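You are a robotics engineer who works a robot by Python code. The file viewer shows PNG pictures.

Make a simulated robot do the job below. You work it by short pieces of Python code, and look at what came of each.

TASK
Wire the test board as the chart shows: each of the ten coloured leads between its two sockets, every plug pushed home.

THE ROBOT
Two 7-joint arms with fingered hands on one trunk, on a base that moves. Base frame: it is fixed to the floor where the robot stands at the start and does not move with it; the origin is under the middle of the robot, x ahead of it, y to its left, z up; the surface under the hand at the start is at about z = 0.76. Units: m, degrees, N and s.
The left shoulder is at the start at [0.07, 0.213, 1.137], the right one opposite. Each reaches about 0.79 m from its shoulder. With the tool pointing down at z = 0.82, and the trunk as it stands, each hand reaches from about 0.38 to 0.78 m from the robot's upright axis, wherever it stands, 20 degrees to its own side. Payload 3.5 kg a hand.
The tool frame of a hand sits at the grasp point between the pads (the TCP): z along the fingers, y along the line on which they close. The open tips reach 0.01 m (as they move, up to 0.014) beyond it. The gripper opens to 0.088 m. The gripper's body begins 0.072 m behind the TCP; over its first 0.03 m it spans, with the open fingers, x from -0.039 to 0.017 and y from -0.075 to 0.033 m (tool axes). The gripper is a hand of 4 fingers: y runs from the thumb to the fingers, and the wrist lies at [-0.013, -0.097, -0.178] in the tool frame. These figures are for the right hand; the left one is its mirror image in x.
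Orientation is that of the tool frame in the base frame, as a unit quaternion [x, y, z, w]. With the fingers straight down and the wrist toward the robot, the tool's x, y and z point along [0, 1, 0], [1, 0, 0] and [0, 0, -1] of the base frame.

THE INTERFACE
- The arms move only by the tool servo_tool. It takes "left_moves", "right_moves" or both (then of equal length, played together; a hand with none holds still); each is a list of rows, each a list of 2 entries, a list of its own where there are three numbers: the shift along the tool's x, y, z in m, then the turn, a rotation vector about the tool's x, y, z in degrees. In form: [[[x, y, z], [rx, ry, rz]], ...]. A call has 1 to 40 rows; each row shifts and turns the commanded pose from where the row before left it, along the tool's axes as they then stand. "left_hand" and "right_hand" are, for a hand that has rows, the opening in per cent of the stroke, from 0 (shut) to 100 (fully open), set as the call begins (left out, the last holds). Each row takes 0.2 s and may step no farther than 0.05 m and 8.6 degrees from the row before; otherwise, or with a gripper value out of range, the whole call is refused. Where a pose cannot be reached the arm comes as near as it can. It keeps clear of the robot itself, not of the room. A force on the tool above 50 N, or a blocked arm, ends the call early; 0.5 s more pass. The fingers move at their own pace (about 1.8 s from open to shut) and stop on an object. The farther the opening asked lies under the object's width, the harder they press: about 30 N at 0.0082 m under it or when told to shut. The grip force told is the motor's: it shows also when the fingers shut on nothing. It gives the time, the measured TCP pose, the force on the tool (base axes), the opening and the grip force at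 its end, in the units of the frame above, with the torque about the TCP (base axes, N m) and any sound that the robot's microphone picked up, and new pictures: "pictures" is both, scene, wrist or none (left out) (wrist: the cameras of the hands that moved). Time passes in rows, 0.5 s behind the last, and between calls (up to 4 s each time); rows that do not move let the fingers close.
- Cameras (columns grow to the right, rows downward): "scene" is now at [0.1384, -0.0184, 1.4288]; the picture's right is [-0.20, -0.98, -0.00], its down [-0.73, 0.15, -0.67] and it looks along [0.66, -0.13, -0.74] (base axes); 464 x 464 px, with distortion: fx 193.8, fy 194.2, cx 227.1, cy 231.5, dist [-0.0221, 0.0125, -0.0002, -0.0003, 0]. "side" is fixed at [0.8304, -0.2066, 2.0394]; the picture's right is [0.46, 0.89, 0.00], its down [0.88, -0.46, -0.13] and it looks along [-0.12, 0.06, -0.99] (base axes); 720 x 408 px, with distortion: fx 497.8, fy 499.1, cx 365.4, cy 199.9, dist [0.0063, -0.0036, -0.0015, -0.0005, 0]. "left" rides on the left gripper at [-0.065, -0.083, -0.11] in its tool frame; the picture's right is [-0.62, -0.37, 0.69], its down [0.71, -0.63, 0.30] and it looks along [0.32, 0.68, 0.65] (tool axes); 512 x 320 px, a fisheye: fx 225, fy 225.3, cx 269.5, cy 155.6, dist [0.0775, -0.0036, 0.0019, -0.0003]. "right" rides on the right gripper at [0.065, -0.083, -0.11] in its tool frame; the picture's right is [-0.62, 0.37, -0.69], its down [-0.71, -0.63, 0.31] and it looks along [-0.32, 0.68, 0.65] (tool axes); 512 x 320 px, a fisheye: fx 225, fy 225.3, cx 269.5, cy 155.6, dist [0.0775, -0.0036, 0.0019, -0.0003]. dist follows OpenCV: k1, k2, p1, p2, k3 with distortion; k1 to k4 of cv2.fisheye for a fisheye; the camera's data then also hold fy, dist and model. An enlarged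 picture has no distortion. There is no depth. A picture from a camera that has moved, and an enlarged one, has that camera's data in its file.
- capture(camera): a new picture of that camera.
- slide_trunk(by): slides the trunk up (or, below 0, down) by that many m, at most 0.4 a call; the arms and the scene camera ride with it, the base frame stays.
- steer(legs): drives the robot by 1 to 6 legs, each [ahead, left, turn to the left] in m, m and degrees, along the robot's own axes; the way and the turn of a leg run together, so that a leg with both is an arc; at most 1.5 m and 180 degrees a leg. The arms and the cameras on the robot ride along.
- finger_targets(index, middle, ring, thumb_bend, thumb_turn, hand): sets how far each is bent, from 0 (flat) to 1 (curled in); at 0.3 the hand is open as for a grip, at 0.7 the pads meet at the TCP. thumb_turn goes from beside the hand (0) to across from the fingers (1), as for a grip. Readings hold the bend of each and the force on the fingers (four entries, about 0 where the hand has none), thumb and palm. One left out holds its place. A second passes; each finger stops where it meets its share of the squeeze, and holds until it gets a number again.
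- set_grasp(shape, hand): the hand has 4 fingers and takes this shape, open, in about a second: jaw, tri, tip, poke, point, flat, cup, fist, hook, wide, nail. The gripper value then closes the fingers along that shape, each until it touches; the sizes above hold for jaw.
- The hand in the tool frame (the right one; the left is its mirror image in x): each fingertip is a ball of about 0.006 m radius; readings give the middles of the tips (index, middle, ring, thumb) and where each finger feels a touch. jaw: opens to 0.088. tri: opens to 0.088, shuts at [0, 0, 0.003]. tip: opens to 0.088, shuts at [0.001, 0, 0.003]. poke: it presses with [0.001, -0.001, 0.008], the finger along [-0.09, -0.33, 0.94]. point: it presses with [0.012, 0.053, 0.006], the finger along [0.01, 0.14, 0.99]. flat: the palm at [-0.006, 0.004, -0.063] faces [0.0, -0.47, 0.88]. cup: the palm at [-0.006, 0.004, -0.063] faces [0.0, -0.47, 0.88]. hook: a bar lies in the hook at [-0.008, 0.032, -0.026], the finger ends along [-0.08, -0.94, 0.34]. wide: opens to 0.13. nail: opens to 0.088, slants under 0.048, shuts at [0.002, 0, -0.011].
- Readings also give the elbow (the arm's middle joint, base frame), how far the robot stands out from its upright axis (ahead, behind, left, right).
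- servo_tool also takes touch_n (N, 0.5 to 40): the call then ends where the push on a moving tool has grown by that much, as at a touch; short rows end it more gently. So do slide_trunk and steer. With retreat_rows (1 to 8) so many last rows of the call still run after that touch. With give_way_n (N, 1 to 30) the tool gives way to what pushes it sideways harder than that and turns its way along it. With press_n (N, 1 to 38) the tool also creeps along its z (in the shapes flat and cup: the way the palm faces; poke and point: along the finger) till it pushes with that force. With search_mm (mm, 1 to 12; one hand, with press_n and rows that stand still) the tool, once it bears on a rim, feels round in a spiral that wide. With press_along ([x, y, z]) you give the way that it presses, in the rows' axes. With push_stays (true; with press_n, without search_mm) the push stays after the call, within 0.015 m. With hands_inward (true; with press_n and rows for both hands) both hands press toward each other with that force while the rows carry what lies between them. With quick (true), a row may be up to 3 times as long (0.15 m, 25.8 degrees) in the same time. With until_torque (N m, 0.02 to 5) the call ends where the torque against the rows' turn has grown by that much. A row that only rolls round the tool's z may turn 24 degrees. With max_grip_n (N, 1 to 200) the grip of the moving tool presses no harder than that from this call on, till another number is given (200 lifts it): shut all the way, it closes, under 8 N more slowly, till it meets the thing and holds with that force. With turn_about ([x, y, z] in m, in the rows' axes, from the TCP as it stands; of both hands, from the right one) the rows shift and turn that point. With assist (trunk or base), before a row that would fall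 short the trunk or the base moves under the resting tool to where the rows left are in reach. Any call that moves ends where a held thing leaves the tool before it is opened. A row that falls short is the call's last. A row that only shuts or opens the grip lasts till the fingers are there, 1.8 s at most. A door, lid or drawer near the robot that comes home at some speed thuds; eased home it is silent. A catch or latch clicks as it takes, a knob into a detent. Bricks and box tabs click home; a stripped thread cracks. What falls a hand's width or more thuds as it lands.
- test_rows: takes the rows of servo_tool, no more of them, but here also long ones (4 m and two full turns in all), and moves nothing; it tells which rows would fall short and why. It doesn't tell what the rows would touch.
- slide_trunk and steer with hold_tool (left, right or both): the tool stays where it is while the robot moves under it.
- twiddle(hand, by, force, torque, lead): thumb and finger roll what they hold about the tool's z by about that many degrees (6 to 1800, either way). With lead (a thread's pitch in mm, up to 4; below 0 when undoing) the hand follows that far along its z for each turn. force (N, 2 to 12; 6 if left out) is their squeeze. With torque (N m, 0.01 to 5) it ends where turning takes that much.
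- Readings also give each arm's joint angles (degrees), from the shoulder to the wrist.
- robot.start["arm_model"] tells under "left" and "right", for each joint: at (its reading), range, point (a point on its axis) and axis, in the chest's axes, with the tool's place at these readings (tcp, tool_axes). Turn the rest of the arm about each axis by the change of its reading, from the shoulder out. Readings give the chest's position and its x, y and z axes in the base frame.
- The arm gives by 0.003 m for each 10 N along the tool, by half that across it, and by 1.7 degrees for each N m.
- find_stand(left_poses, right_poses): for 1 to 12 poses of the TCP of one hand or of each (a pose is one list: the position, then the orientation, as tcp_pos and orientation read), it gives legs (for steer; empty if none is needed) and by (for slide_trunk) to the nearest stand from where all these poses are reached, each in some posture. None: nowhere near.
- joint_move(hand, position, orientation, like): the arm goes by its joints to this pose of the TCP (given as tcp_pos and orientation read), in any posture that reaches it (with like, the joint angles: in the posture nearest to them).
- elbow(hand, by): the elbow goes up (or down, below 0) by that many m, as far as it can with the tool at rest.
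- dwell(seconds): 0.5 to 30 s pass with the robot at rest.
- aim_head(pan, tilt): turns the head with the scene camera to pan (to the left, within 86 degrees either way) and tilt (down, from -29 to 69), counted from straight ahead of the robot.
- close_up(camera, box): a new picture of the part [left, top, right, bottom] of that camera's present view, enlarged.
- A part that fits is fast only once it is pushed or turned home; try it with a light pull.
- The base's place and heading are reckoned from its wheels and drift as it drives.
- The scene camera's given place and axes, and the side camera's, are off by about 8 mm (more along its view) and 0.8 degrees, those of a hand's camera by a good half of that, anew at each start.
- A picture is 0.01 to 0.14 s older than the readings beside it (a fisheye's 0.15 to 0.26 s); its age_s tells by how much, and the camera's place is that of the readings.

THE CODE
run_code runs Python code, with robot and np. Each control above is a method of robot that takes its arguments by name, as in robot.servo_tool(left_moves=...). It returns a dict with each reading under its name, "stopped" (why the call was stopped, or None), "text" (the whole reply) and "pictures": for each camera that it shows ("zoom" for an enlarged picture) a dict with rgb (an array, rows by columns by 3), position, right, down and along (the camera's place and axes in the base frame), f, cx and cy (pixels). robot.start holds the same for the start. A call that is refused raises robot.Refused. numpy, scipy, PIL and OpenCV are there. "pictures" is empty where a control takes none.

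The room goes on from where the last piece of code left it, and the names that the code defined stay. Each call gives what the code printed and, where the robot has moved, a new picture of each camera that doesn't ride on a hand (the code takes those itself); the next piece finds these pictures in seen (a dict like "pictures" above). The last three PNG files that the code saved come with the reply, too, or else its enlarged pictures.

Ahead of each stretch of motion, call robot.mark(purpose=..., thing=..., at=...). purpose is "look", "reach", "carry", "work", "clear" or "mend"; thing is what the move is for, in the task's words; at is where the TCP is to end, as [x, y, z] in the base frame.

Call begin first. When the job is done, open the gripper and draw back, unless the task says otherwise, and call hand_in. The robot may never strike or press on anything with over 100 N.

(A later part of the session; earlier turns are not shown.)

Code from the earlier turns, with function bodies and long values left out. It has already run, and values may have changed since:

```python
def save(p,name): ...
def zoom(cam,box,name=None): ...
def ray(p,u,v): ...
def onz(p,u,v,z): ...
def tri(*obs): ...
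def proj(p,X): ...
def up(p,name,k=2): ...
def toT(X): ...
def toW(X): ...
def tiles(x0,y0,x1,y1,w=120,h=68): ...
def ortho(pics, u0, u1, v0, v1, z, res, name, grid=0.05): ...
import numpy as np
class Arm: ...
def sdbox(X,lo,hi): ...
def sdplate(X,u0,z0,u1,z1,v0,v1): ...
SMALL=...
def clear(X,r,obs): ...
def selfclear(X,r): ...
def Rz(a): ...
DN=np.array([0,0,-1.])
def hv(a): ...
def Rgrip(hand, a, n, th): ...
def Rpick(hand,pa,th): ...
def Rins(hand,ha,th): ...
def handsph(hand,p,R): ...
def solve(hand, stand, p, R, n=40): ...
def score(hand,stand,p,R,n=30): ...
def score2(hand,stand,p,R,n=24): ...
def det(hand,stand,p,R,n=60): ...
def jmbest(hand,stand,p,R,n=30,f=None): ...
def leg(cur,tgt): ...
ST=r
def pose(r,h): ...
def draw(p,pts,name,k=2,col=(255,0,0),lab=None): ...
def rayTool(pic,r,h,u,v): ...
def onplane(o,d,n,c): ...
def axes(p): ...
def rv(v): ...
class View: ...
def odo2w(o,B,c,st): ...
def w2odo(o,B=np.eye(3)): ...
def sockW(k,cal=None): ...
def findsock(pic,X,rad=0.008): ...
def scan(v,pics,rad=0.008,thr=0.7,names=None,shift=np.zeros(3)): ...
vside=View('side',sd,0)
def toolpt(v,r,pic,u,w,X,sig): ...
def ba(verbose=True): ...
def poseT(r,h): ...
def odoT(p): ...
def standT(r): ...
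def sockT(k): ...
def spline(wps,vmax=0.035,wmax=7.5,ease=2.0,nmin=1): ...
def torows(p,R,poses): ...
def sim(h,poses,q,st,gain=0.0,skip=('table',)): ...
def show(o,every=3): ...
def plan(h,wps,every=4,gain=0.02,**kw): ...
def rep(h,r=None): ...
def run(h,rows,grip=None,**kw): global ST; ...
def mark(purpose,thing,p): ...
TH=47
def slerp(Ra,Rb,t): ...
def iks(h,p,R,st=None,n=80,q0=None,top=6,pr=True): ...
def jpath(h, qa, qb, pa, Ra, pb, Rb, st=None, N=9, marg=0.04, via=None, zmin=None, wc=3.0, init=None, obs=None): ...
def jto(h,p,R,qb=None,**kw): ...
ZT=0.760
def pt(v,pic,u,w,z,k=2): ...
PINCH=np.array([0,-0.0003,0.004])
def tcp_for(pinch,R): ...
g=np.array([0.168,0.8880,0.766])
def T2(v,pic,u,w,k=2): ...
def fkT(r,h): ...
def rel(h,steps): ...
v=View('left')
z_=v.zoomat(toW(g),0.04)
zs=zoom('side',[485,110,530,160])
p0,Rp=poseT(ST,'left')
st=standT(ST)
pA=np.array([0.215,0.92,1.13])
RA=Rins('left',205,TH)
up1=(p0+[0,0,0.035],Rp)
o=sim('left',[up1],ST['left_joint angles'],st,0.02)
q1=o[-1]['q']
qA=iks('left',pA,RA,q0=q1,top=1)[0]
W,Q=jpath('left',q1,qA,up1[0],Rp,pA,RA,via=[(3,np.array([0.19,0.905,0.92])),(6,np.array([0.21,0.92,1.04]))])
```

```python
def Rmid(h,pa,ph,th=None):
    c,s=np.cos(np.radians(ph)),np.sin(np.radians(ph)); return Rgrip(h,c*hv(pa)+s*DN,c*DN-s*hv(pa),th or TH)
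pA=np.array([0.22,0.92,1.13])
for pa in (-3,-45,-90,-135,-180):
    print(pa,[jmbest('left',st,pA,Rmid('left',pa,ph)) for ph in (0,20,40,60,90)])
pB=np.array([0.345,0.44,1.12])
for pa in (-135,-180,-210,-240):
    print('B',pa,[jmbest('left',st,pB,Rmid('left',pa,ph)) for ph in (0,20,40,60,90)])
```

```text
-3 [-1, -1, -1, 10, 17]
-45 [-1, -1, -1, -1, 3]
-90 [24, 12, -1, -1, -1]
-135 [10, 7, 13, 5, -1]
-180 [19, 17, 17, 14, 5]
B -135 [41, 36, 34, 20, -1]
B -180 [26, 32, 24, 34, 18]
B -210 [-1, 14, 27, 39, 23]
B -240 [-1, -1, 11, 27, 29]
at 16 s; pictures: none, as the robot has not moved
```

```python
src5=open('jp.py').read().replace("wc=3.0,init=None,obs=None):","wc=3.0,init=None,obs=None,level=0,th=47):").replace("        if via is not None:","""        if level:
            av=R@np.array([a.sx*np.sin(np.radians(th)),0,np.cos(np.radians(th))]); o+=[level*R[:,:,2,1],3*level*np.maximum(av[...,2],0),3*level*np.maximum(R[:,:,2,2]+0.6,0)]
        if via is not None:""")
open('jp.py','w').write(src5); exec(src5)
pA=np.array([0.215,0.925,1.12]); RA=Rmid('left',-175,25)
qs=iks('left',pA,RA,q0=q1)
W,Q=jpath('left',q1,qs[0],up1[0],Rp,pA,RA,via=[(3,np.array([0.19,0.91,0.89])),(6,np.array([0.21,0.93,1.0]))],level=1.0); print(np.round(Q))
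rows=plan('left',[up1]+W,every=2)
```

```text
ik [148  28 -50 100 -63 -70 -82] jm 21 cl 0.232 chart self 0.12 [0.13 0.9  1.47]
  ik [158  32 -42 104 -33 -74 -98] jm 12 cl 0.232 chart self 0.13 [0.1  0.92 1.48]
  ik [ 167   39  -30  105    5  -75 -118] jm 3 cl 0.232 chart self 0.14 [0.06 0.94 1.47]
  ik [ 166   62    3   97   77  -66 -156] jm 4 cl 0.232 chart self 0.18 [0.05 1.   1.39]
  ik [ -17  144  144  105  -12  -75 -109] jm 3 cl 0.232 chart self 0.13 [0.08 0.93 1.48]
jpath cost 0.97 arm 0.055 hand 0.003 self 0.110 end q [145  26 -52  99 -71 -68 -78]
[[ 66.  32.   2. 119. -25. 103.  50.]
 [ 82.  30. -11. 129. -35.  89.  26.]
 [ 95.  30. -24. 134. -44.  71.   3.]
 [107.  31. -37. 135. -52.  51. -17.]
 [117.  33. -49. 132. -59.  31. -35.]
 [125.  34. -58. 127. -64.   9. -49.]
 [132.  33. -63. 120. -67. -12. -59.]
 [137.  32. -63. 112. -69. -31. -66.]
 [142.  29. -59. 105. -70. -50. -73.]
 [145.  26. -52.  99. -71. -68. -78.]]
 0 [0.166 0.89  0.779] [ 61  33   7 112 -26 100  47] err 0.000 arm 0.045 chart hand 0.002 chassis self 0.12 el [0.19 0.9  1.12]
 2 [0.171 0.888 0.819] [ 72  34   1 124 -20  99  48] err 0.000 arm 0.060 chart hand 0.013 chassis self 0.11 el [0.21 0.9  1.16]
 4 [0.182 0.884 0.831] [ 84  37  -3 130 -14  88  36] err 0.000 arm 0.063 chart hand 0.028 chassis self 0.12 el [0.22 0.92 1.21]
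 6 [0.19  0.891 0.849] [ 95  26 -15 133 -11  76  38] err 0.000 arm 0.079 chart hand 0.037 chart self 0.12 el [0.25 0.88 1.26]
 8 [0.194 0.902 0.872] [ 76  -4 -56 134 -80  66  13] err 0.000 arm 0.092 chart hand 0.035 chassis self 0.06 el [0.27 0.74 1.18]
10 [0.2   0.915 0.899] [ 94  16 -52 133 -79  47 -21] err 0.000 arm 0.142 chart hand 0.045 chassis self 0.10 el [0.26 0.85 1.27]
12 [0.209 0.924 0.925] [103  23 -56 130 -78  31 -34] err 0.000 arm 0.178 chart hand 0.066 chassis self 0.12 el [0.25 0.88 1.31]
14 [0.213 0.929 0.951] [112  28 -60 127 -77  16 -44] err 0.000 arm 0.213 chart hand 0.090 chassis self 0.12 el [0.22 0.9  1.35]
16 [0.213 0.93  0.977] [121  30 -63 123 -75   2 -52] err 0.000 arm 0.230 chart hand 0.115 chassis self 0.13 el [0.2  0.91 1.38]
18 [0.212 0.93  1.002] [128  32 -64 119 -73 -12 -58] err 0.000 arm 0.232 chart hand 0.140 chassis self 0.13 el [0.18 0.92 1.4 ]
20 [0.213 0.928 1.025] [134  32 -64 115 -70 -24 -64] err 0.000 arm 0.232 chart hand 0.161 chassis self 0.13 el [0.17 0.92 1.42]
22 [0.214 0.926 1.049] [140  32 -61 111 -67 -37 -69] err 0.000 arm 0.232 chart hand 0.169 chart self 0.13 el [0.15 0.92 1.44]
24 [0.214 0.925 1.072] [145  31 -58 107 -63 -49 -74] err 0.000 arm 0.232 chart hand 0.169 chart self 0.12 el [0.14 0.91 1.45]
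26 [0.215 0.925 1.096] [148  30 -53 104 -60 -60 -79] err 0.000 arm 0.232 chart hand 0.174 chart self 0.12 el [0.13 0.91 1.46]
28 [0.215 0.925 1.117] [150  29 -49 101 -58 -69 -84] err 0.000 arm 0.232 chart hand 0.182 chart self 0.12 el [0.13 0.9  1.47]
29 [0.215 0.925 1.12 ] [151  29 -48 101 -57 -71 -85] err 0.000 arm 0.232 chart hand 0.183 chart self 0.12 el [0.13 0.9  1.47]
30 rows: every row is in reach
at 16 s; pictures: scene, side
```

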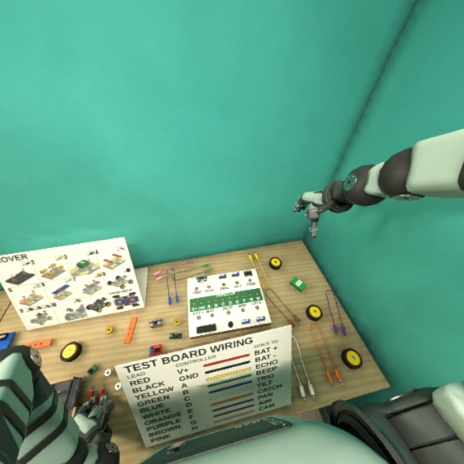

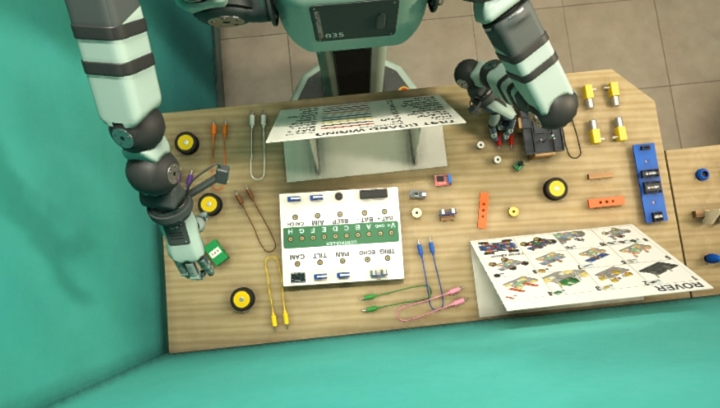

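```python
pA=np.array([0.145,0.922,1.12]); RA=Rmid('left',-178,20)
qs=iks('left',pA,RA,q0=q1,top=3)
W,Q=jpath('left',q1,qs[0],up1[0],Rp,pA,RA,via=[(3,np.array([0.19,0.895,0.89])),(5,np.array([0.19,0.90,0.97])),(7,np.array([0.155,0.915,1.04]))],level=1.0); print(np.round(Q))
rows=plan('left',[up1]+W,every=2)
```

```text
ik [146  20 -62 111 -62 -70 -97] jm 22 cl 0.232 chart self 0.10 [0.15 0.87 1.48]
  ik [ 158   24  -53  114  -32  -74 -110] jm 12 cl 0.232 chart self 0.11 [0.1  0.89 1.5 ]
  ik [ 167   31  -43  115   -3  -75 -123] jm 3 cl 0.232 chart self 0.12 [0.06 0.91 1.5 ]
jpath cost 1.03 arm 0.055 hand 0.003 self 0.096 end q [142  19 -65 110 -70 -68 -93]
[[ 66.  32.   2. 119. -25. 103.  50.]
 [ 83.  31. -11. 129. -36.  86.  23.]
 [ 96.  32. -24. 133. -47.  66.  -2.]
 [108.  34. -38. 134. -56.  44. -25.]
 [118.  36. -51. 132. -63.  21. -44.]
 [126.  36. -60. 128. -68.  -0. -58.]
 [132.  34. -66. 124. -70. -20. -70.]
 [136.  30. -69. 119. -70. -37. -79.]
 [139.  25. -68. 114. -70. -53. -86.]
 [142.  19. -65. 110. -70. -68. -93.]]
 0 [0.166 0.89  0.779] [ 61  33   7 112 -26 101  47] err 0.000 arm 0.045 chart hand 0.002 chassis self 0.12 el [0.19 0.9  1.12]
 2 [0.172 0.887 0.818] [ 72  34   1 124 -20  99  47] err 0.000 arm 0.059 chart hand 0.013 chassis self 0.11 el [0.21 0.9  1.16]
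 4 [0.184 0.882 0.828] [ 84  37  -3 129 -14  87  36] err 0.000 arm 0.061 chart hand 0.027 chassis self 0.12 el [0.22 0.92 1.22]
 6 [0.193 0.886 0.845] [ 93  19 -19 132 -17  74  42] err 0.000 arm 0.078 chart hand 0.038 chassis self 0.10 el [0.26 0.84 1.25]
 8 [0.195 0.893 0.867] [ 83   7 -47 132 -78  61   0] err 0.000 arm 0.108 chart hand 0.039 chassis self 0.08 el [0.27 0.8  1.21]
10 [0.196 0.897 0.893] [ 95  21 -48 133 -79  43 -25] err 0.000 arm 0.141 chart hand 0.047 chassis self 0.11 el [0.26 0.87 1.27]
12 [0.198 0.9   0.919] [104  27 -53 131 -78  27 -39] err 0.000 arm 0.173 chart hand 0.067 chassis self 0.13 el [0.24 0.9  1.31]
14 [0.196 0.901 0.947] [113  31 -58 130 -77  12 -50] err 0.000 arm 0.203 chart hand 0.092 chassis self 0.13 el [0.21 0.92 1.35]
16 [0.189 0.901 0.973] [122  34 -62 127 -74  -2 -59] err 0.000 arm 0.227 chassis hand 0.115 chassis self 0.13 el [0.19 0.93 1.38]
18 [0.179 0.905 0.996] [129  34 -66 125 -71 -15 -67] err 0.000 arm 0.232 chart hand 0.137 chassis self 0.13 el [0.17 0.93 1.4 ]
20 [0.167 0.91  1.019] [136  33 -67 122 -67 -28 -74] err 0.000 arm 0.232 chart hand 0.145 chart self 0.13 el [0.16 0.93 1.43]
22 [0.156 0.914 1.043] [142  31 -67 119 -63 -40 -81] err 0.000 arm 0.232 chart hand 0.147 chart self 0.13 el [0.14 0.92 1.45]
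24 [0.151 0.917 1.067] [146  29 -65 116 -59 -51 -87] err 0.000 arm 0.232 chart hand 0.152 chart self 0.12 el [0.14 0.91 1.46]
26 [0.147 0.919 1.093] [147  25 -63 114 -58 -62 -93] err 0.000 arm 0.232 chart hand 0.162 chart self 0.11 el [0.14 0.89 1.48]
28 [0.145 0.922 1.117] [148  21 -61 112 -57 -70 -98] err 0.000 arm 0.232 chart hand 0.175 chart self 0.10 el [0.14 0.87 1.48]
29 [0.145 0.922 1.12 ] [148  21 -60 112 -56 -71 -99] err 0.000 arm 0.232 chart hand 0.177 chart self 0.10 el [0.14 0.87 1.49]
30 rows: every row is in reach
at 16 s; pictures: scene, side
```

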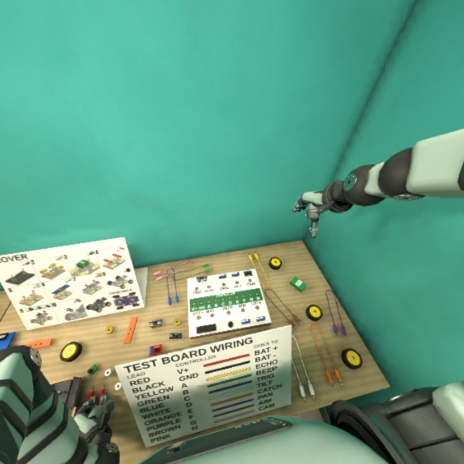

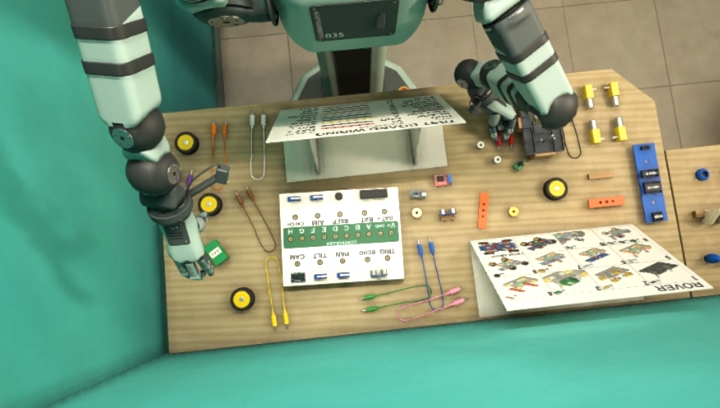

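```python
mark('carry','red lead',[0.179,0.905,0.996])
run('left',rows[:19]); rest=rows[19:]
print(ST['left_fingertips'],ST['left_finger forces'])
v=View('left'); p,R=poseT(ST,'left'); z_=v.zoomat(toW(p),0.04); up(z_,'a.png'); up(v.full,'b.png')
zoom('scene',[20,330,150,460],'c.png')
```

```text
left stop: stopped in row 10 (left hand): the held thing left the tool; the commanded pose is now the measured one T [0.1956 0.89   0.8643] F [ 0.5734 -0.6334 -0.9   ] w 0.0001 grip 12.4 q [ 78  -1 -51 132 -78  66  10] el [0.27 0.76 1.19] zc 1.269
    {"left joints allow a turn about the tool's z of": [0.0, 0.0], 'heard': 'thud', 'stopped in row 10 (left hand)': 'the held thing left the tool; the commanded pose is now the measured one'}
[[-0.0019, -0.0002, 0.0024], [0.0071, -0.0024, -0.0397], [0.0221, -0.0056, -0.0473], [0.0061, -0.0011, 0.0007]] [0.0, 0.0, 0.0, 0.1, 0.0, 0.0]
at 22 s; pictures: scene, side, a.png, b.png, c.png
```

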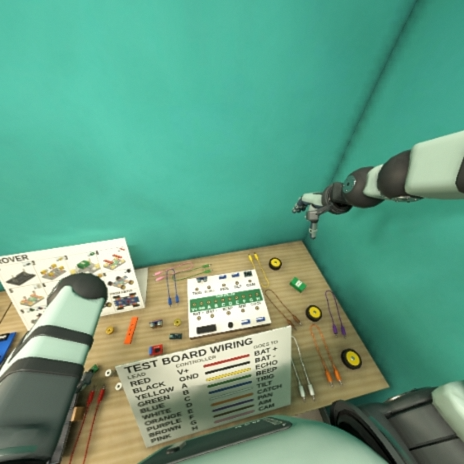

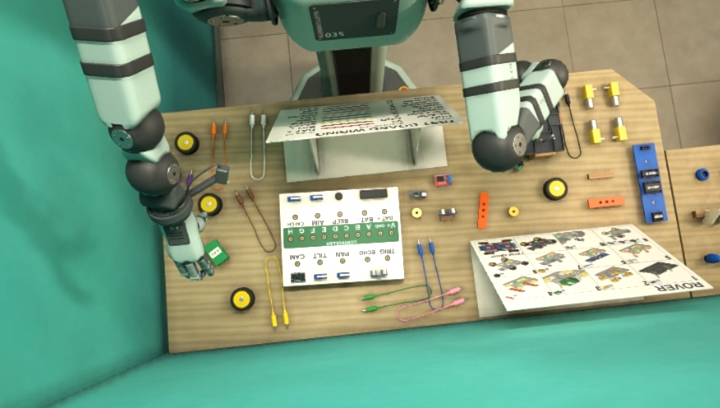

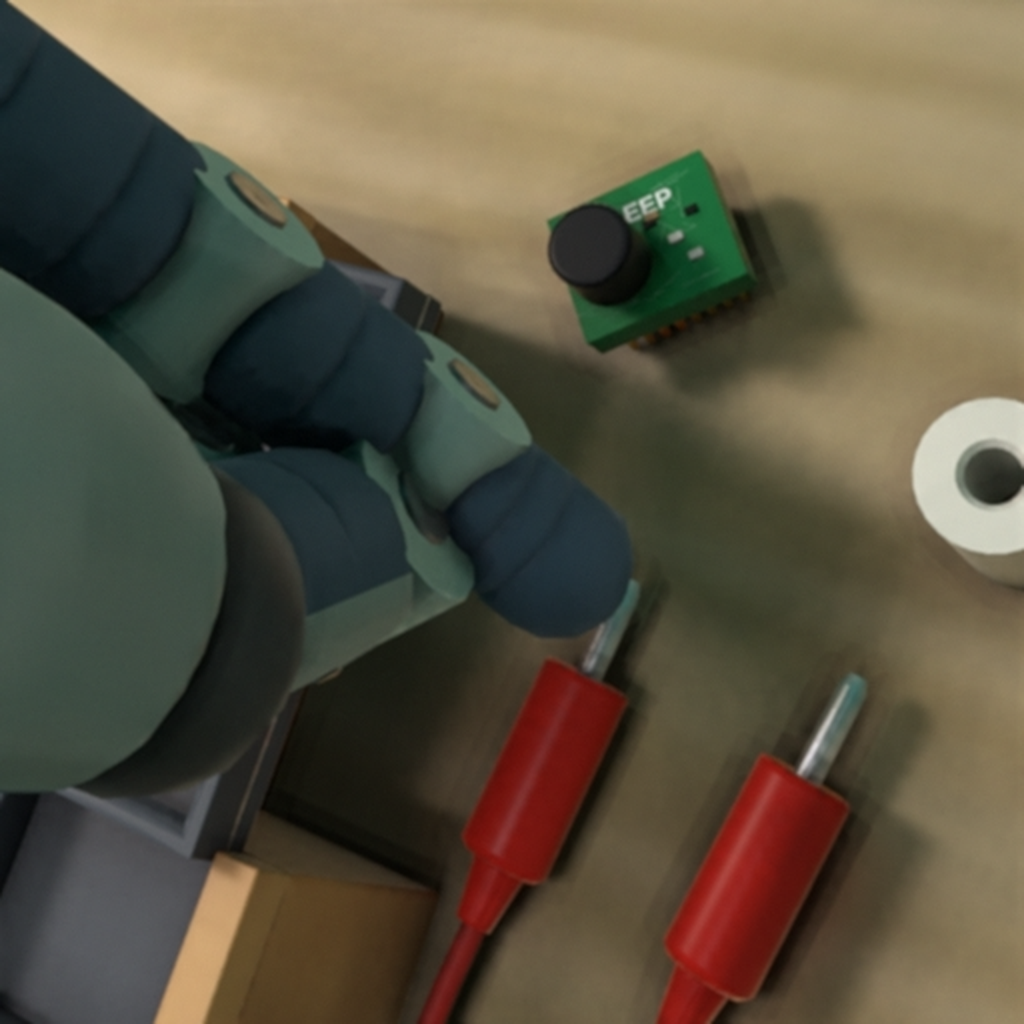

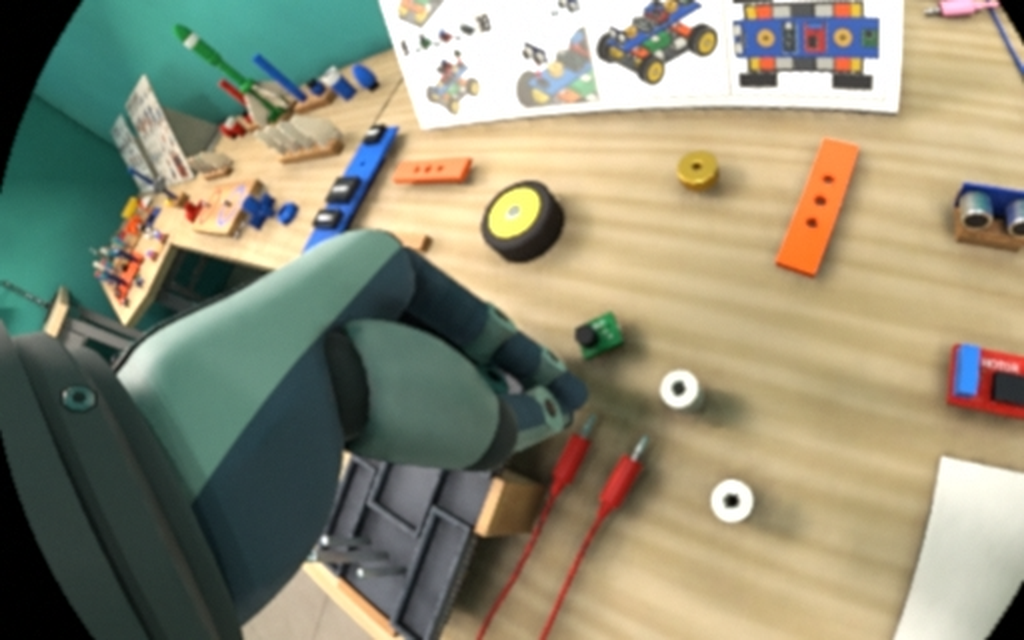

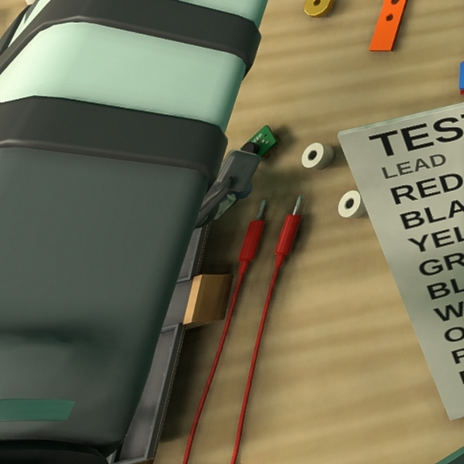

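```python
vdrop=v
for nm,(u,w) in dict(tip2=(636,581),rear2=(506,852),tip1=(858,676),face1=(806,778),rear1=(715,962)).items(): print(nm,pt(v,z_,u,w,ZT+0.006))
Rr=Rpick('left',-5,55); pr=np.array([0.150,0.888,0.815])
mark('mend','red lead',pr)
ST=robot.set_grasp(shape='nail',hand='left'); print(ST['left_fingertips'],ST['left_bend'],ST['left_grip_width'])
qs=iks('left',pr,Rr,q0=ST['left_joint angles'],top=2)
W,Q=jto('left',pr,Rr,qs[0],N=5)
rows=plan('left',W,every=2)
```

```text
tip2 [0.1992 0.918  0.766 ]
rear2 [0.1605 0.9236 0.766 ]
tip1 [0.1967 0.8859 0.766 ]
face1 [0.1829 0.8886 0.766 ]
rear1 [0.1586 0.8929 0.766 ]
[[0.0001, 0.0447, 0.003], [0.0084, -0.0031, -0.0402], [0.0221, -0.0056, -0.0473], [-0.0007, -0.047, 0.0021]] [0.33, 0.93, 0.95, 0.32, 1.0] 0.0799
  ik [ 68  30  -3 124 -37 100  37] jm 15 cl 0.066 chart self 0.11 [0.21 0.89 1.15]
  ik [ 69  43  11 124  -4  99  50] jm 16 cl 0.066 chart self 0.11 [0.18 0.94 1.17]
jpath cost 0.18 arm 0.067 hand 0.013 self 0.065 end q [ 67  26  -8 123 -48 101  33]
 0 [0.194 0.891 0.86 ] [ 80   0 -47 131 -71  68  16] err 0.000 arm 0.099 chart hand 0.040 chassis self 0.07 el [0.27 0.76 1.2 ]
 2 [0.185 0.889 0.845] [ 81  10 -32 131 -55  78  24] err 0.000 arm 0.087 chart hand 0.037 chassis self 0.09 el [0.27 0.81 1.2 ]
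 4 [0.173 0.885 0.839] [ 78  20 -19 130 -49  89  29] err 0.000 arm 0.075 chart hand 0.033 chassis self 0.10 el [0.25 0.85 1.19]
 6 [0.153 0.886 0.82 ] [ 69  27  -7 125 -44  99  34] err 0.000 arm 0.067 chart hand 0.017 chassis self 0.11 el [0.22 0.88 1.15]
 7 [0.15  0.888 0.815] [ 68  29  -5 123 -40 100  36] err 0.000 arm 0.066 chart hand 0.013 chassis self 0.11 el [0.22 0.89 1.15]
8 rows: every row is in reach
at 23 s; pictures: scene, side
```

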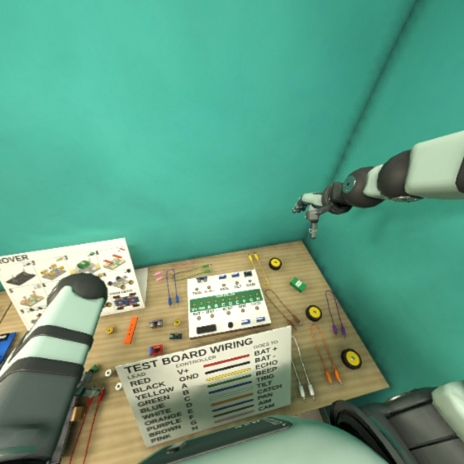

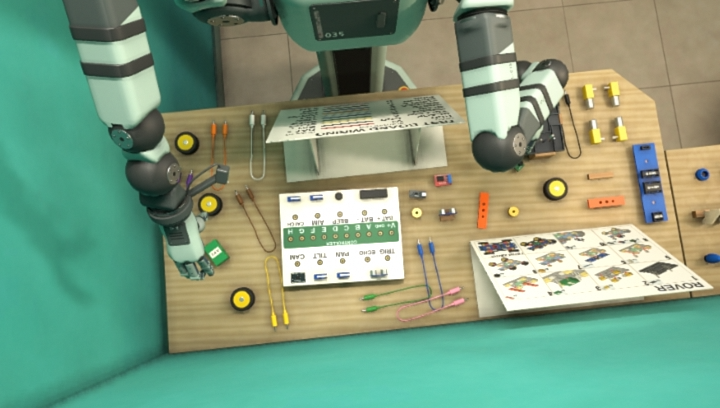

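```python
run('left',rows,grip=25)
print(ST['left_fingertips'],ST['left_bend'])
vl4=View('left'); p,R=poseT(ST,'left'); z_=vl4.zoomat(toW(p+[0.005,0,-0.02]),0.05)
tips=toW(p+np.array(ST['left_fingertips'])@R.T); draw(vl4.fix(z_),tips,'a.png')
zs=zoom('side',[485,105,530,155]); draw(vside.fix(zs),tips,'b.png')
zoom('side',[460,70,560,165],'c.png')
```

```text
left stop: None T [0.1479 0.8867 0.8144] F [ 0.0175 -0.3157  0.2   ] w 0.0221 grip 0.0 q [ 63  15 -17 123 -67 104  28] el [0.22 0.83 1.12] zc 1.2677
    {"left joints allow a turn about the tool's z of": [20.0, -20.0]}
[[-0.0022, 0.0151, -0.0117], [0.0074, -0.002, -0.0403], [0.0221, -0.0056, -0.0473], [-0.0015, -0.017, -0.0116]] [0.72, 0.93, 0.95, 0.5, 1.0]
at 25 s; pictures: scene, side, a.png, b.png, c.png
```

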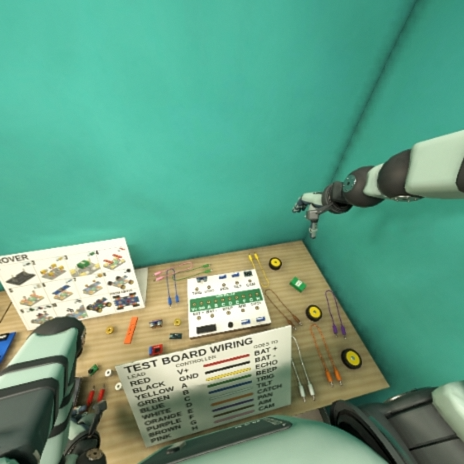

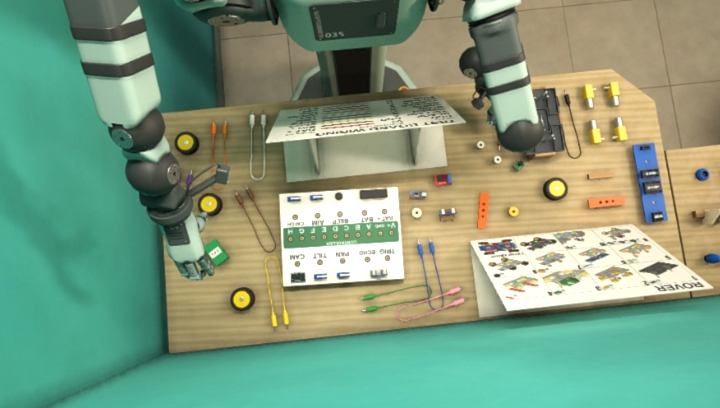

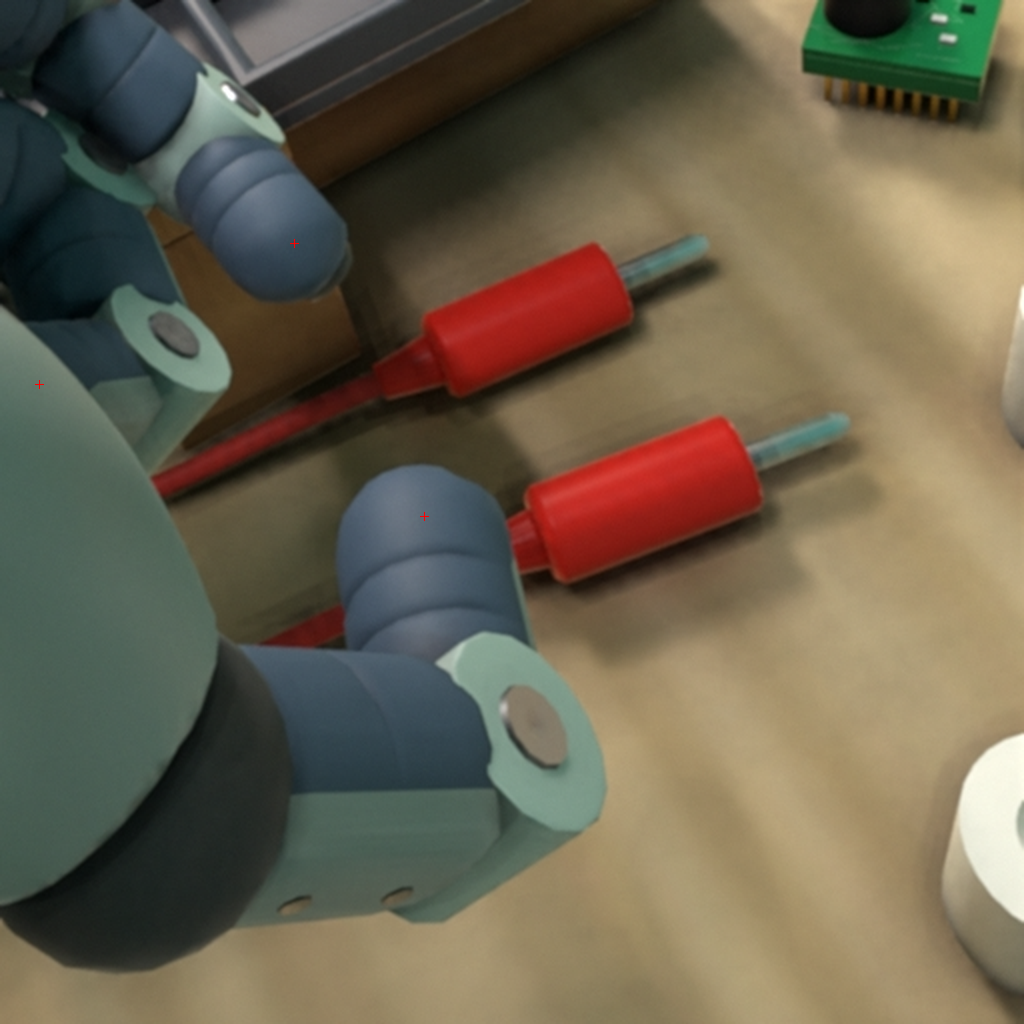

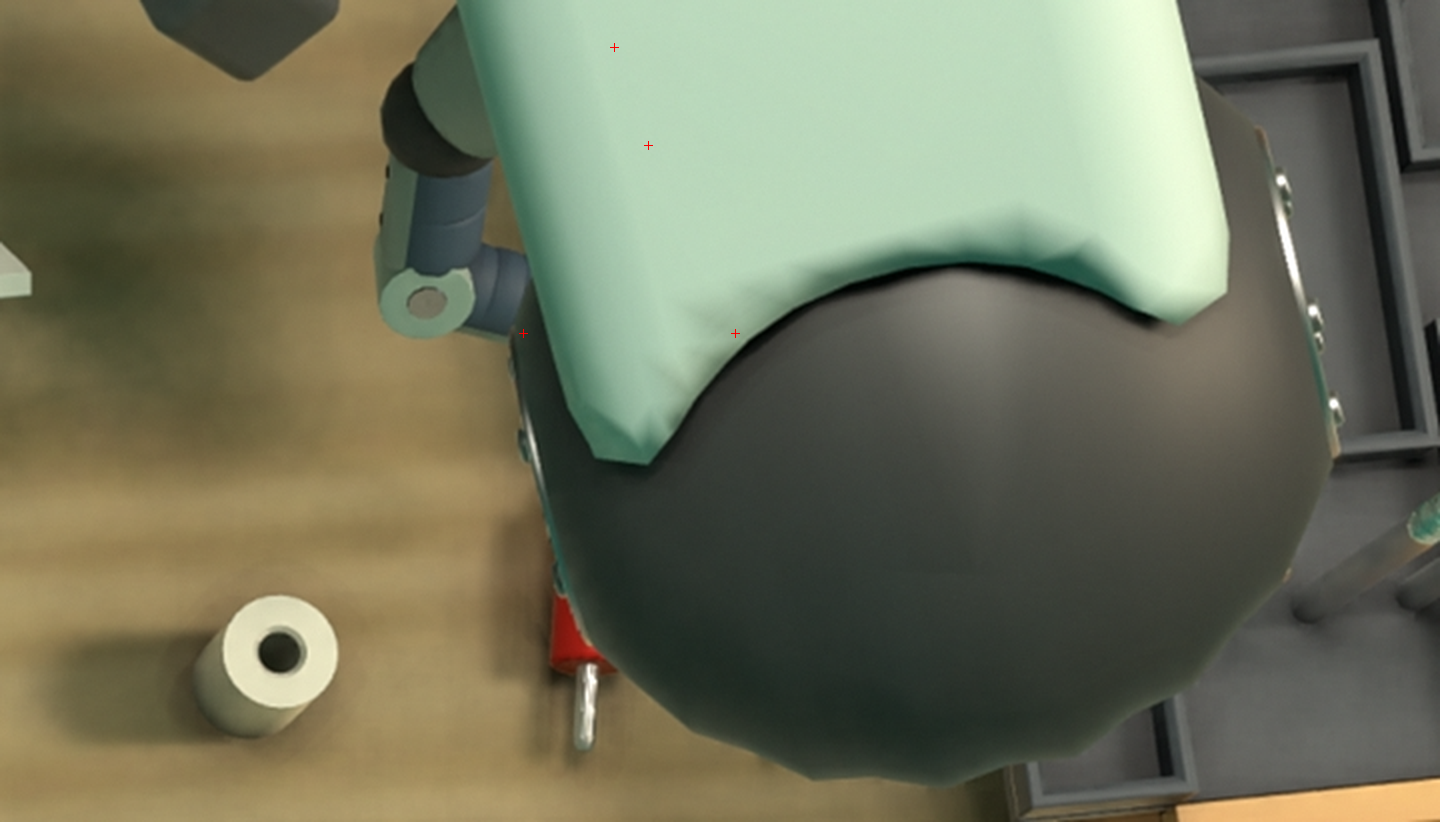

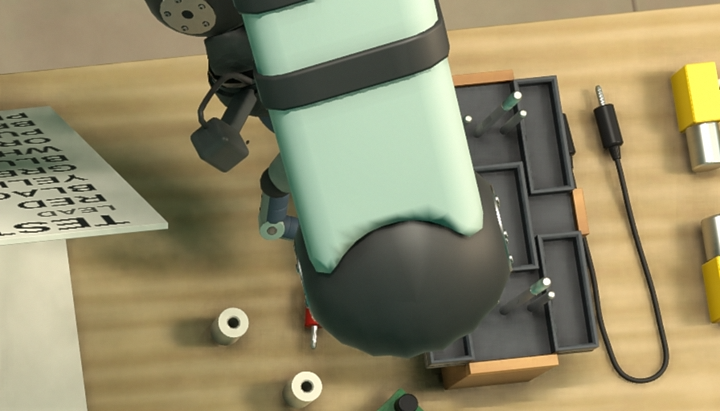

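```python
for nm,(u,w) in dict(tip2=(709,243),tip1=(850,420),face1=(744,459),rear1=(545,540)).items(): print(nm,pt(vl4,z_,u,w,ZT+0.006))
ROLL=5
def Rpick2(h,pa,th=None,roll=None):
    R=Rpick(h,pa,th or TH); roll=ROLL if roll is None else roll
    y=R[:,1]; return rv(np.radians(roll)*np.cross(y,DN))@R
Rr=Rpick2('left',-9)
pb=np.array([0.148,0.872,0.826])
rows=plan('left',[(pb,Rr)],every=0,ease=1); run('left',rows)
ST=robot.set_grasp(shape='tip',hand='left'); rep('left')
```

```text
tip2 [0.1998 0.9155 0.766 ]
tip1 [0.1976 0.884  0.766 ]
face1 [0.1839 0.8867 0.766 ]
rear1 [0.158 0.891 0.766]
left stop: None T [0.1473 0.8726 0.8275] F [-0.0524  0.9472 -0.4   ] w 0.0223 grip 0.1 q [ 59   2 -27 124 -62 109  53] el [0.22 0.77 1.09] zc 1.2677
    {"left joints allow a turn about the tool's z of": [10.0, -30.0]}
left stop: None T [0.1492 0.8739 0.8264] F [ 0.5017  0.0911 -0.2   ] w 0.0827 grip 0.0 q [ 59   2 -27 124 -62 109  53] el [0.22 0.77 1.1 ] zc 1.2677
at 27 s; pictures: scene, side
```

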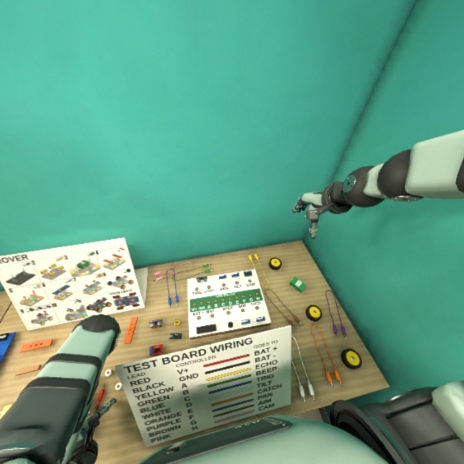

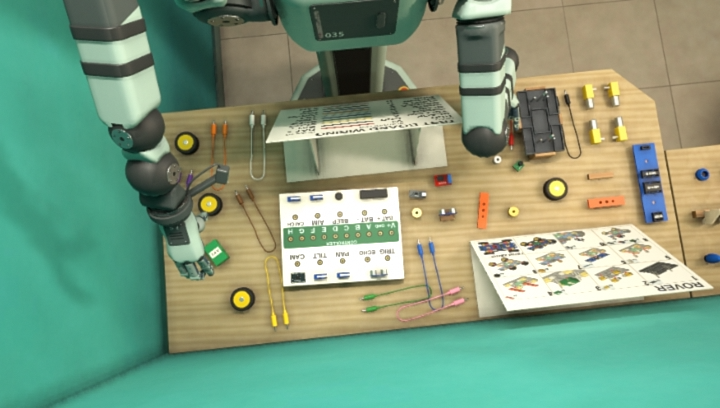

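```python
p,R=poseT(ST,'left'); show(sim('left',[(p,R)],ST['left_joint angles'],standT(ST)))
ST=robot.elbow(hand='left',by=0.055); rep('left')
p,R=poseT(ST,'left'); show(sim('left',[(p,R)],ST['left_joint angles'],standT(ST)))
```

```text
0 [0.149 0.874 0.826] [ 59   2 -27 124 -62 108  52] err 0.000 arm 0.008 chart hand 0.023 chassis self 0.05 el [0.23 0.77 1.1 ]
left stop: None T [0.149  0.8743 0.8264] F [ 0.6102 -0.7264  0.6   ] w 0.0801 grip 0.1 q [ 68  28   0 126  -5 105  71] el [0.21 0.89 1.15] zc 1.2682
 0 [0.149 0.874 0.826] [ 69  29   0 126  -5 104  71] err 0.000 arm 0.075 chart hand 0.023 chassis self 0.11 el [0.22 0.88 1.15]
at 29 s; pictures: scene, side
```

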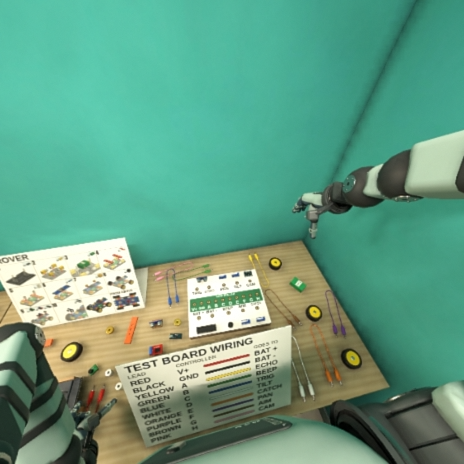

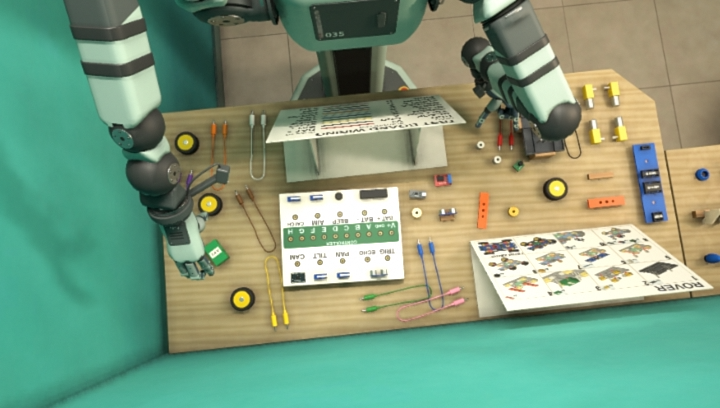

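```python
LOG=[]
def plan(h,wps,every=4,test=True,pre=None,**kw):
    global LASTPS
    p,R=poseT(ST,h); pre=pre or []; ps=pre+spline([(pre[-1] if pre else (p,R))]+list(wps),**kw); rows=torows(p,R,ps); LASTPS=ps
    for gain in (0.0,0.02):
        o=sim(h,ps,ST[h+'_joint angles'],standT(ST),gain)
        if every and gain==0: show(o,every)
        i=int(np.argmin([x['cl'] for x in o])); j=int(np.argmin([x['ch'] for x in o]))
        print('gain',gain,'arm %.3f %s @%d'%(o[i]['cl'],o[i]['w'],i),'hand %.3f %s @%d'%(o[j]['ch'],o[j]['wh'],j),'maxerr %.3f'%max(x['e'] for x in o),'end q',np.round(o[-1]['q']).astype(int))
    if every and test:
        if len(rows)<=40: print(len(rows),'rows:',robot.test_rows(**{h+'_moves':rows})['text'].split('\n')[0])
        else: print(len(rows),'rows: more than one call')
    return rows
def run(h,rows,grip=None,**kw):
    global ST
    for i in range(0,len(rows),40):
        a={h+'_moves':rows[i:i+40]}
        if grip is not None and i==0: a[h+'_hand']=grip
        old=ST; ST=robot.servo_tool(**a,**kw); LOG.append((h,old,rows[i:i+40],ST))
        if ST['stopped']: break
    rep(h); return ST
Rr=Rpick2('left',-9.5); g=np.array([0.1686,0.8900,0.766])
p,R=poseT(ST,'left'); w1=(np.array([0.160,0.884,0.822]),Rr)
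pre=spline([(p,R),w1],nmin=6,ease=0.5)
rows=plan('left',[(tcp_for(g+[0,0,0.03],Rr),Rr),(tcp_for(g+[0,0,0.008],Rr),Rr)],every=3,pre=pre,vmax=0.015,ease=1.5)
mark('mend','red lead',tcp_for(g,Rr))
run('left',rows,grip=24)
v=View('left'); z_=v.zoomat(toW(g),0.04); up(z_,'a.png')
p,R=poseT(ST,'left'); print(p+R@PINCH)
zs=zoom('side',[485,110,530,160]); up(zs,'b.png')
```

```text
0 [0.151 0.876 0.826] [ 69  29  -1 125  -5 104  71] err 0.000 arm 0.075 chart hand 0.021 chassis self 0.11 el [0.22 0.88 1.15]
 3 [0.156 0.881 0.823] [ 70  28  -2 125  -4 102  72] err 0.000 arm 0.075 chart hand 0.016 chassis self 0.11 el [0.22 0.88 1.15]
 6 [0.161 0.886 0.818] [ 70  28  -3 123  -4 100  73] err 0.000 arm 0.075 chart hand 0.008 chassis self 0.11 el [0.22 0.88 1.15]
 9 [0.166 0.891 0.781] [ 65  28   1 114  -5  96  71] err 0.000 arm 0.071 chart hand -0.005 chassis self 0.11 el [0.21 0.88 1.13]
10 [0.166 0.891 0.777] [ 64  28   2 113  -5  96  71] err 0.000 arm 0.070 chart hand -0.006 chassis self 0.11 el [0.21 0.88 1.13]
gain 0.0 arm 0.070 chart @10 hand -0.006 chassis @10 maxerr 0.000 end q [ 64  28   2 113  -5  96  71]
gain 0.02 arm 0.070 chart @10 hand -0.006 chassis @10 maxerr 0.000 end q [ 64  29   3 113  -1  96  73]
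11 rows: every row is in reach
left stop: None T [0.167  0.8897 0.7778] F [0.9123 0.6839 0.4   ] w 0.02 grip 0.0 q [ 64  28   2 113  -6  96  70] el [0.2  0.88 1.13] zc 1.2681
    {"left joints allow a turn about the tool's z of": [30.0, -170.0]}
[0.1696 0.8886 0.7749]
at 34 s; pictures: scene, side, a.png, b.png
```

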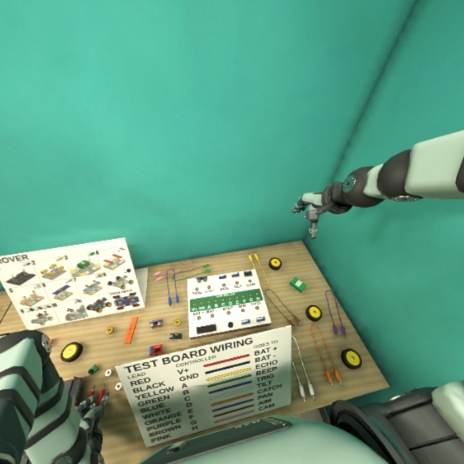

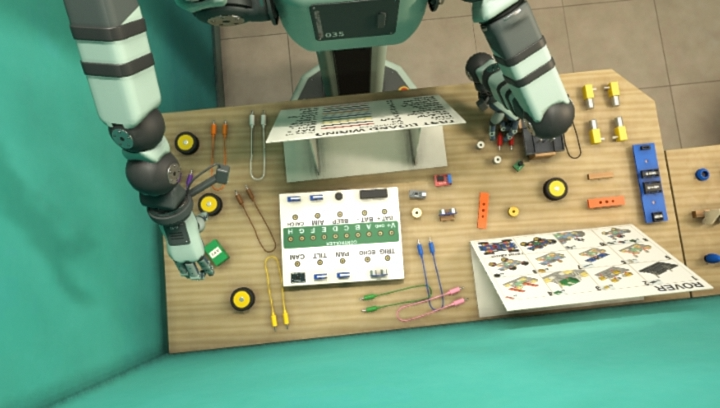

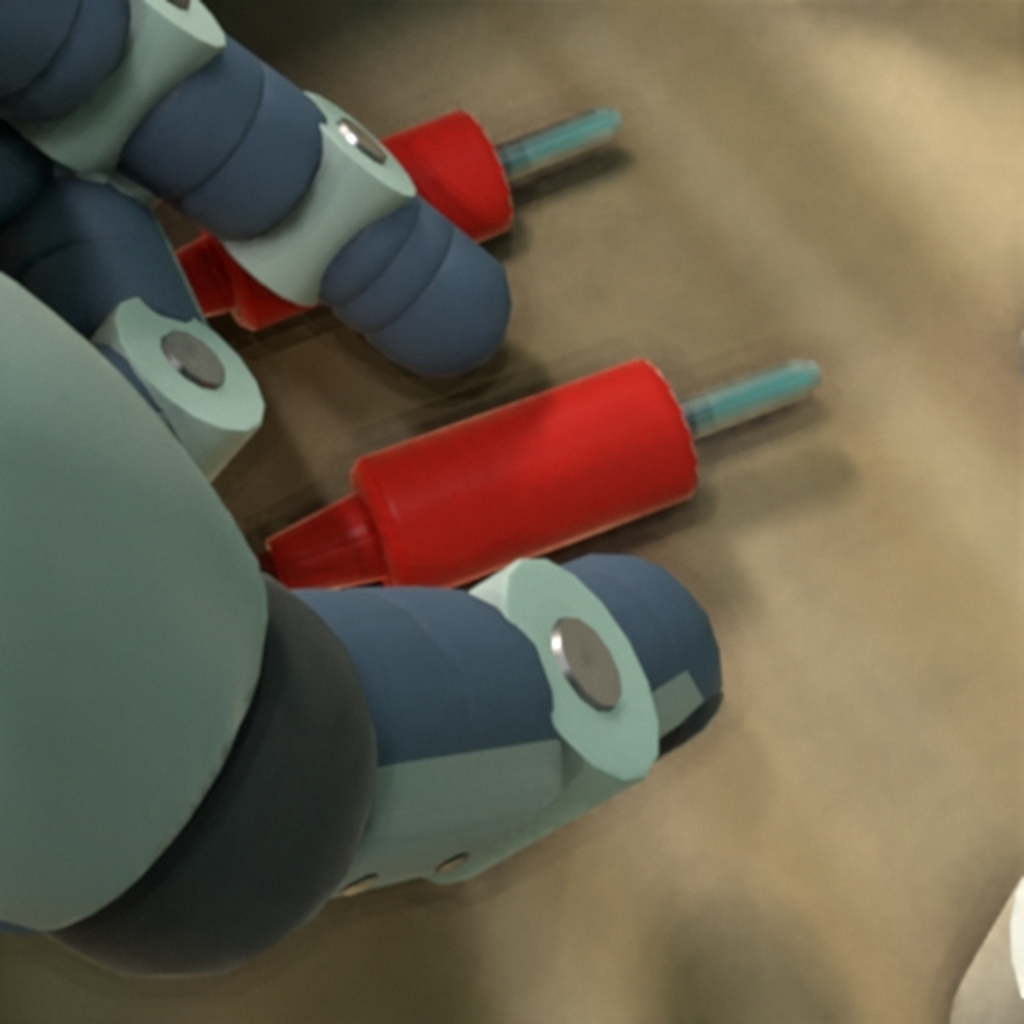

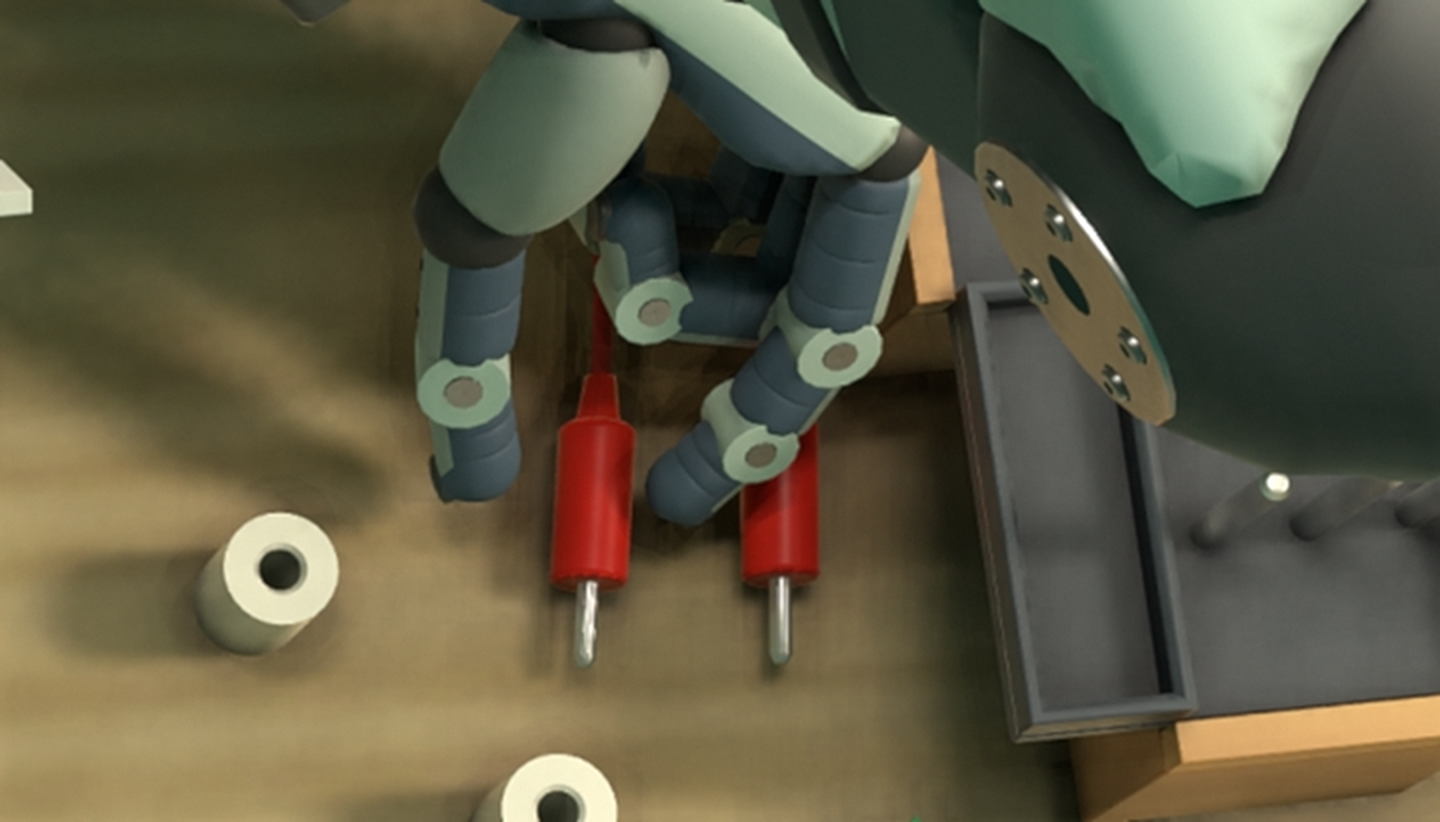

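```python
for nm,(u,w) in dict(tip1=(821,372),face1=(677,425),rear1=(374,528)).items(): print(nm,pt(v,z_,u,w,ZT+0.006))
print(p+R@PINCH)
SMALL['chassis']=lambda X:np.min([sdbox(X,[0.05,0.938,0.76],[0.22,1.04,0.816]),sdbox(X,[0.125,0.930,0.76],[0.152,1.046,0.813]),sdbox(X,[0.07,0.98,0.76],[0.2,1.01,0.878])],0)
for dv in (0,0.002):
    X,r_=handsph('left',p+[0,dv,-0.008],R); print(np.round(SMALL['chassis'](X)-r_,3))
```

```text
tip1 [0.1973 0.8842 0.766 ]
face1 [0.184  0.8867 0.766 ]
rear1 [0.1578 0.8925 0.766 ]
[0.1696 0.8886 0.7749]
[ 0.003 -0.005 -0.001  0.013  0.051  0.053  0.056  0.055  0.021 -0.002  0.023 -0.     0.004  0.017  0.049  0.063  0.103  0.13   0.109]
[ 0.002 -0.007 -0.003  0.012  0.049  0.051  0.054  0.053  0.019 -0.004  0.021 -0.002  0.002  0.015  0.047  0.061  0.101  0.129  0.107]
at 34 s; pictures: none, as the robot has not moved
```

```python
p,R=poseT(ST,'left'); pc=p+R@PINCH; R2=Rz(5)@R
ps=[(pc+[0,0.001,-0.002]-R2@PINCH,R2)]+[(pc+[0,0.001,-0.002-0.0015*i]-R2@PINCH,R2) for i in range(1,8)]
run('left',torows(p,R,ps),touch_n=3)
p,R=poseT(ST,'left'); print(p+R@PINCH,ST['left_finger forces'],ST['left_fingertips'])
dn=R.T@DN; print('down in tool',dn,[None if t is None else round(float(np.dot(t,dn)),4) for t in ST['left_touch']])
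zs=zoom('side',[485,110,530,160]); up(zs,'b.png')
```

```text
left stop: stopped in row 7 (left hand): the force on the tool changed by as much as was asked; the commanded pose now lies on the row's line, as far along as the tool got T [0.1677 0.8902 0.7704] F [-0.6683  0.0581 -0.2   ] w 0.0204 grip 0.1 q [ 62  34   8 112  -7  96  65] el [0.19 0.91 1.13] zc 1.2681
    {"left joints allow a turn about the tool's z of": [40.0, -170.0], 'stopped in row 7 (left hand)': "the force on the tool changed by as much as was asked; the commanded pose now lies on the row's line, as far along as the tool got"}
[0.1704 0.8894 0.7675] [0.0, 0.0, 0.0, 0.0, 0.1, 0.0] [[0.0, 0.0162, 0.0026], [0.0078, -0.0026, -0.0395], [0.021, -0.0059, -0.0471], [-0.0004, -0.0173, 0.003]]
Traceback (most recent call last):
  File "code44", line 6, in <module>
    dn=R.T@DN; print('down in tool',dn,[None if t is None else round(float(np.dot(t,dn)),4) for t in ST['left_touch']])
                                                                                                     ~~^^^^^^^^^^^^^^
KeyError: 'left_touch'
at 35 s; pictures: scene, side
```

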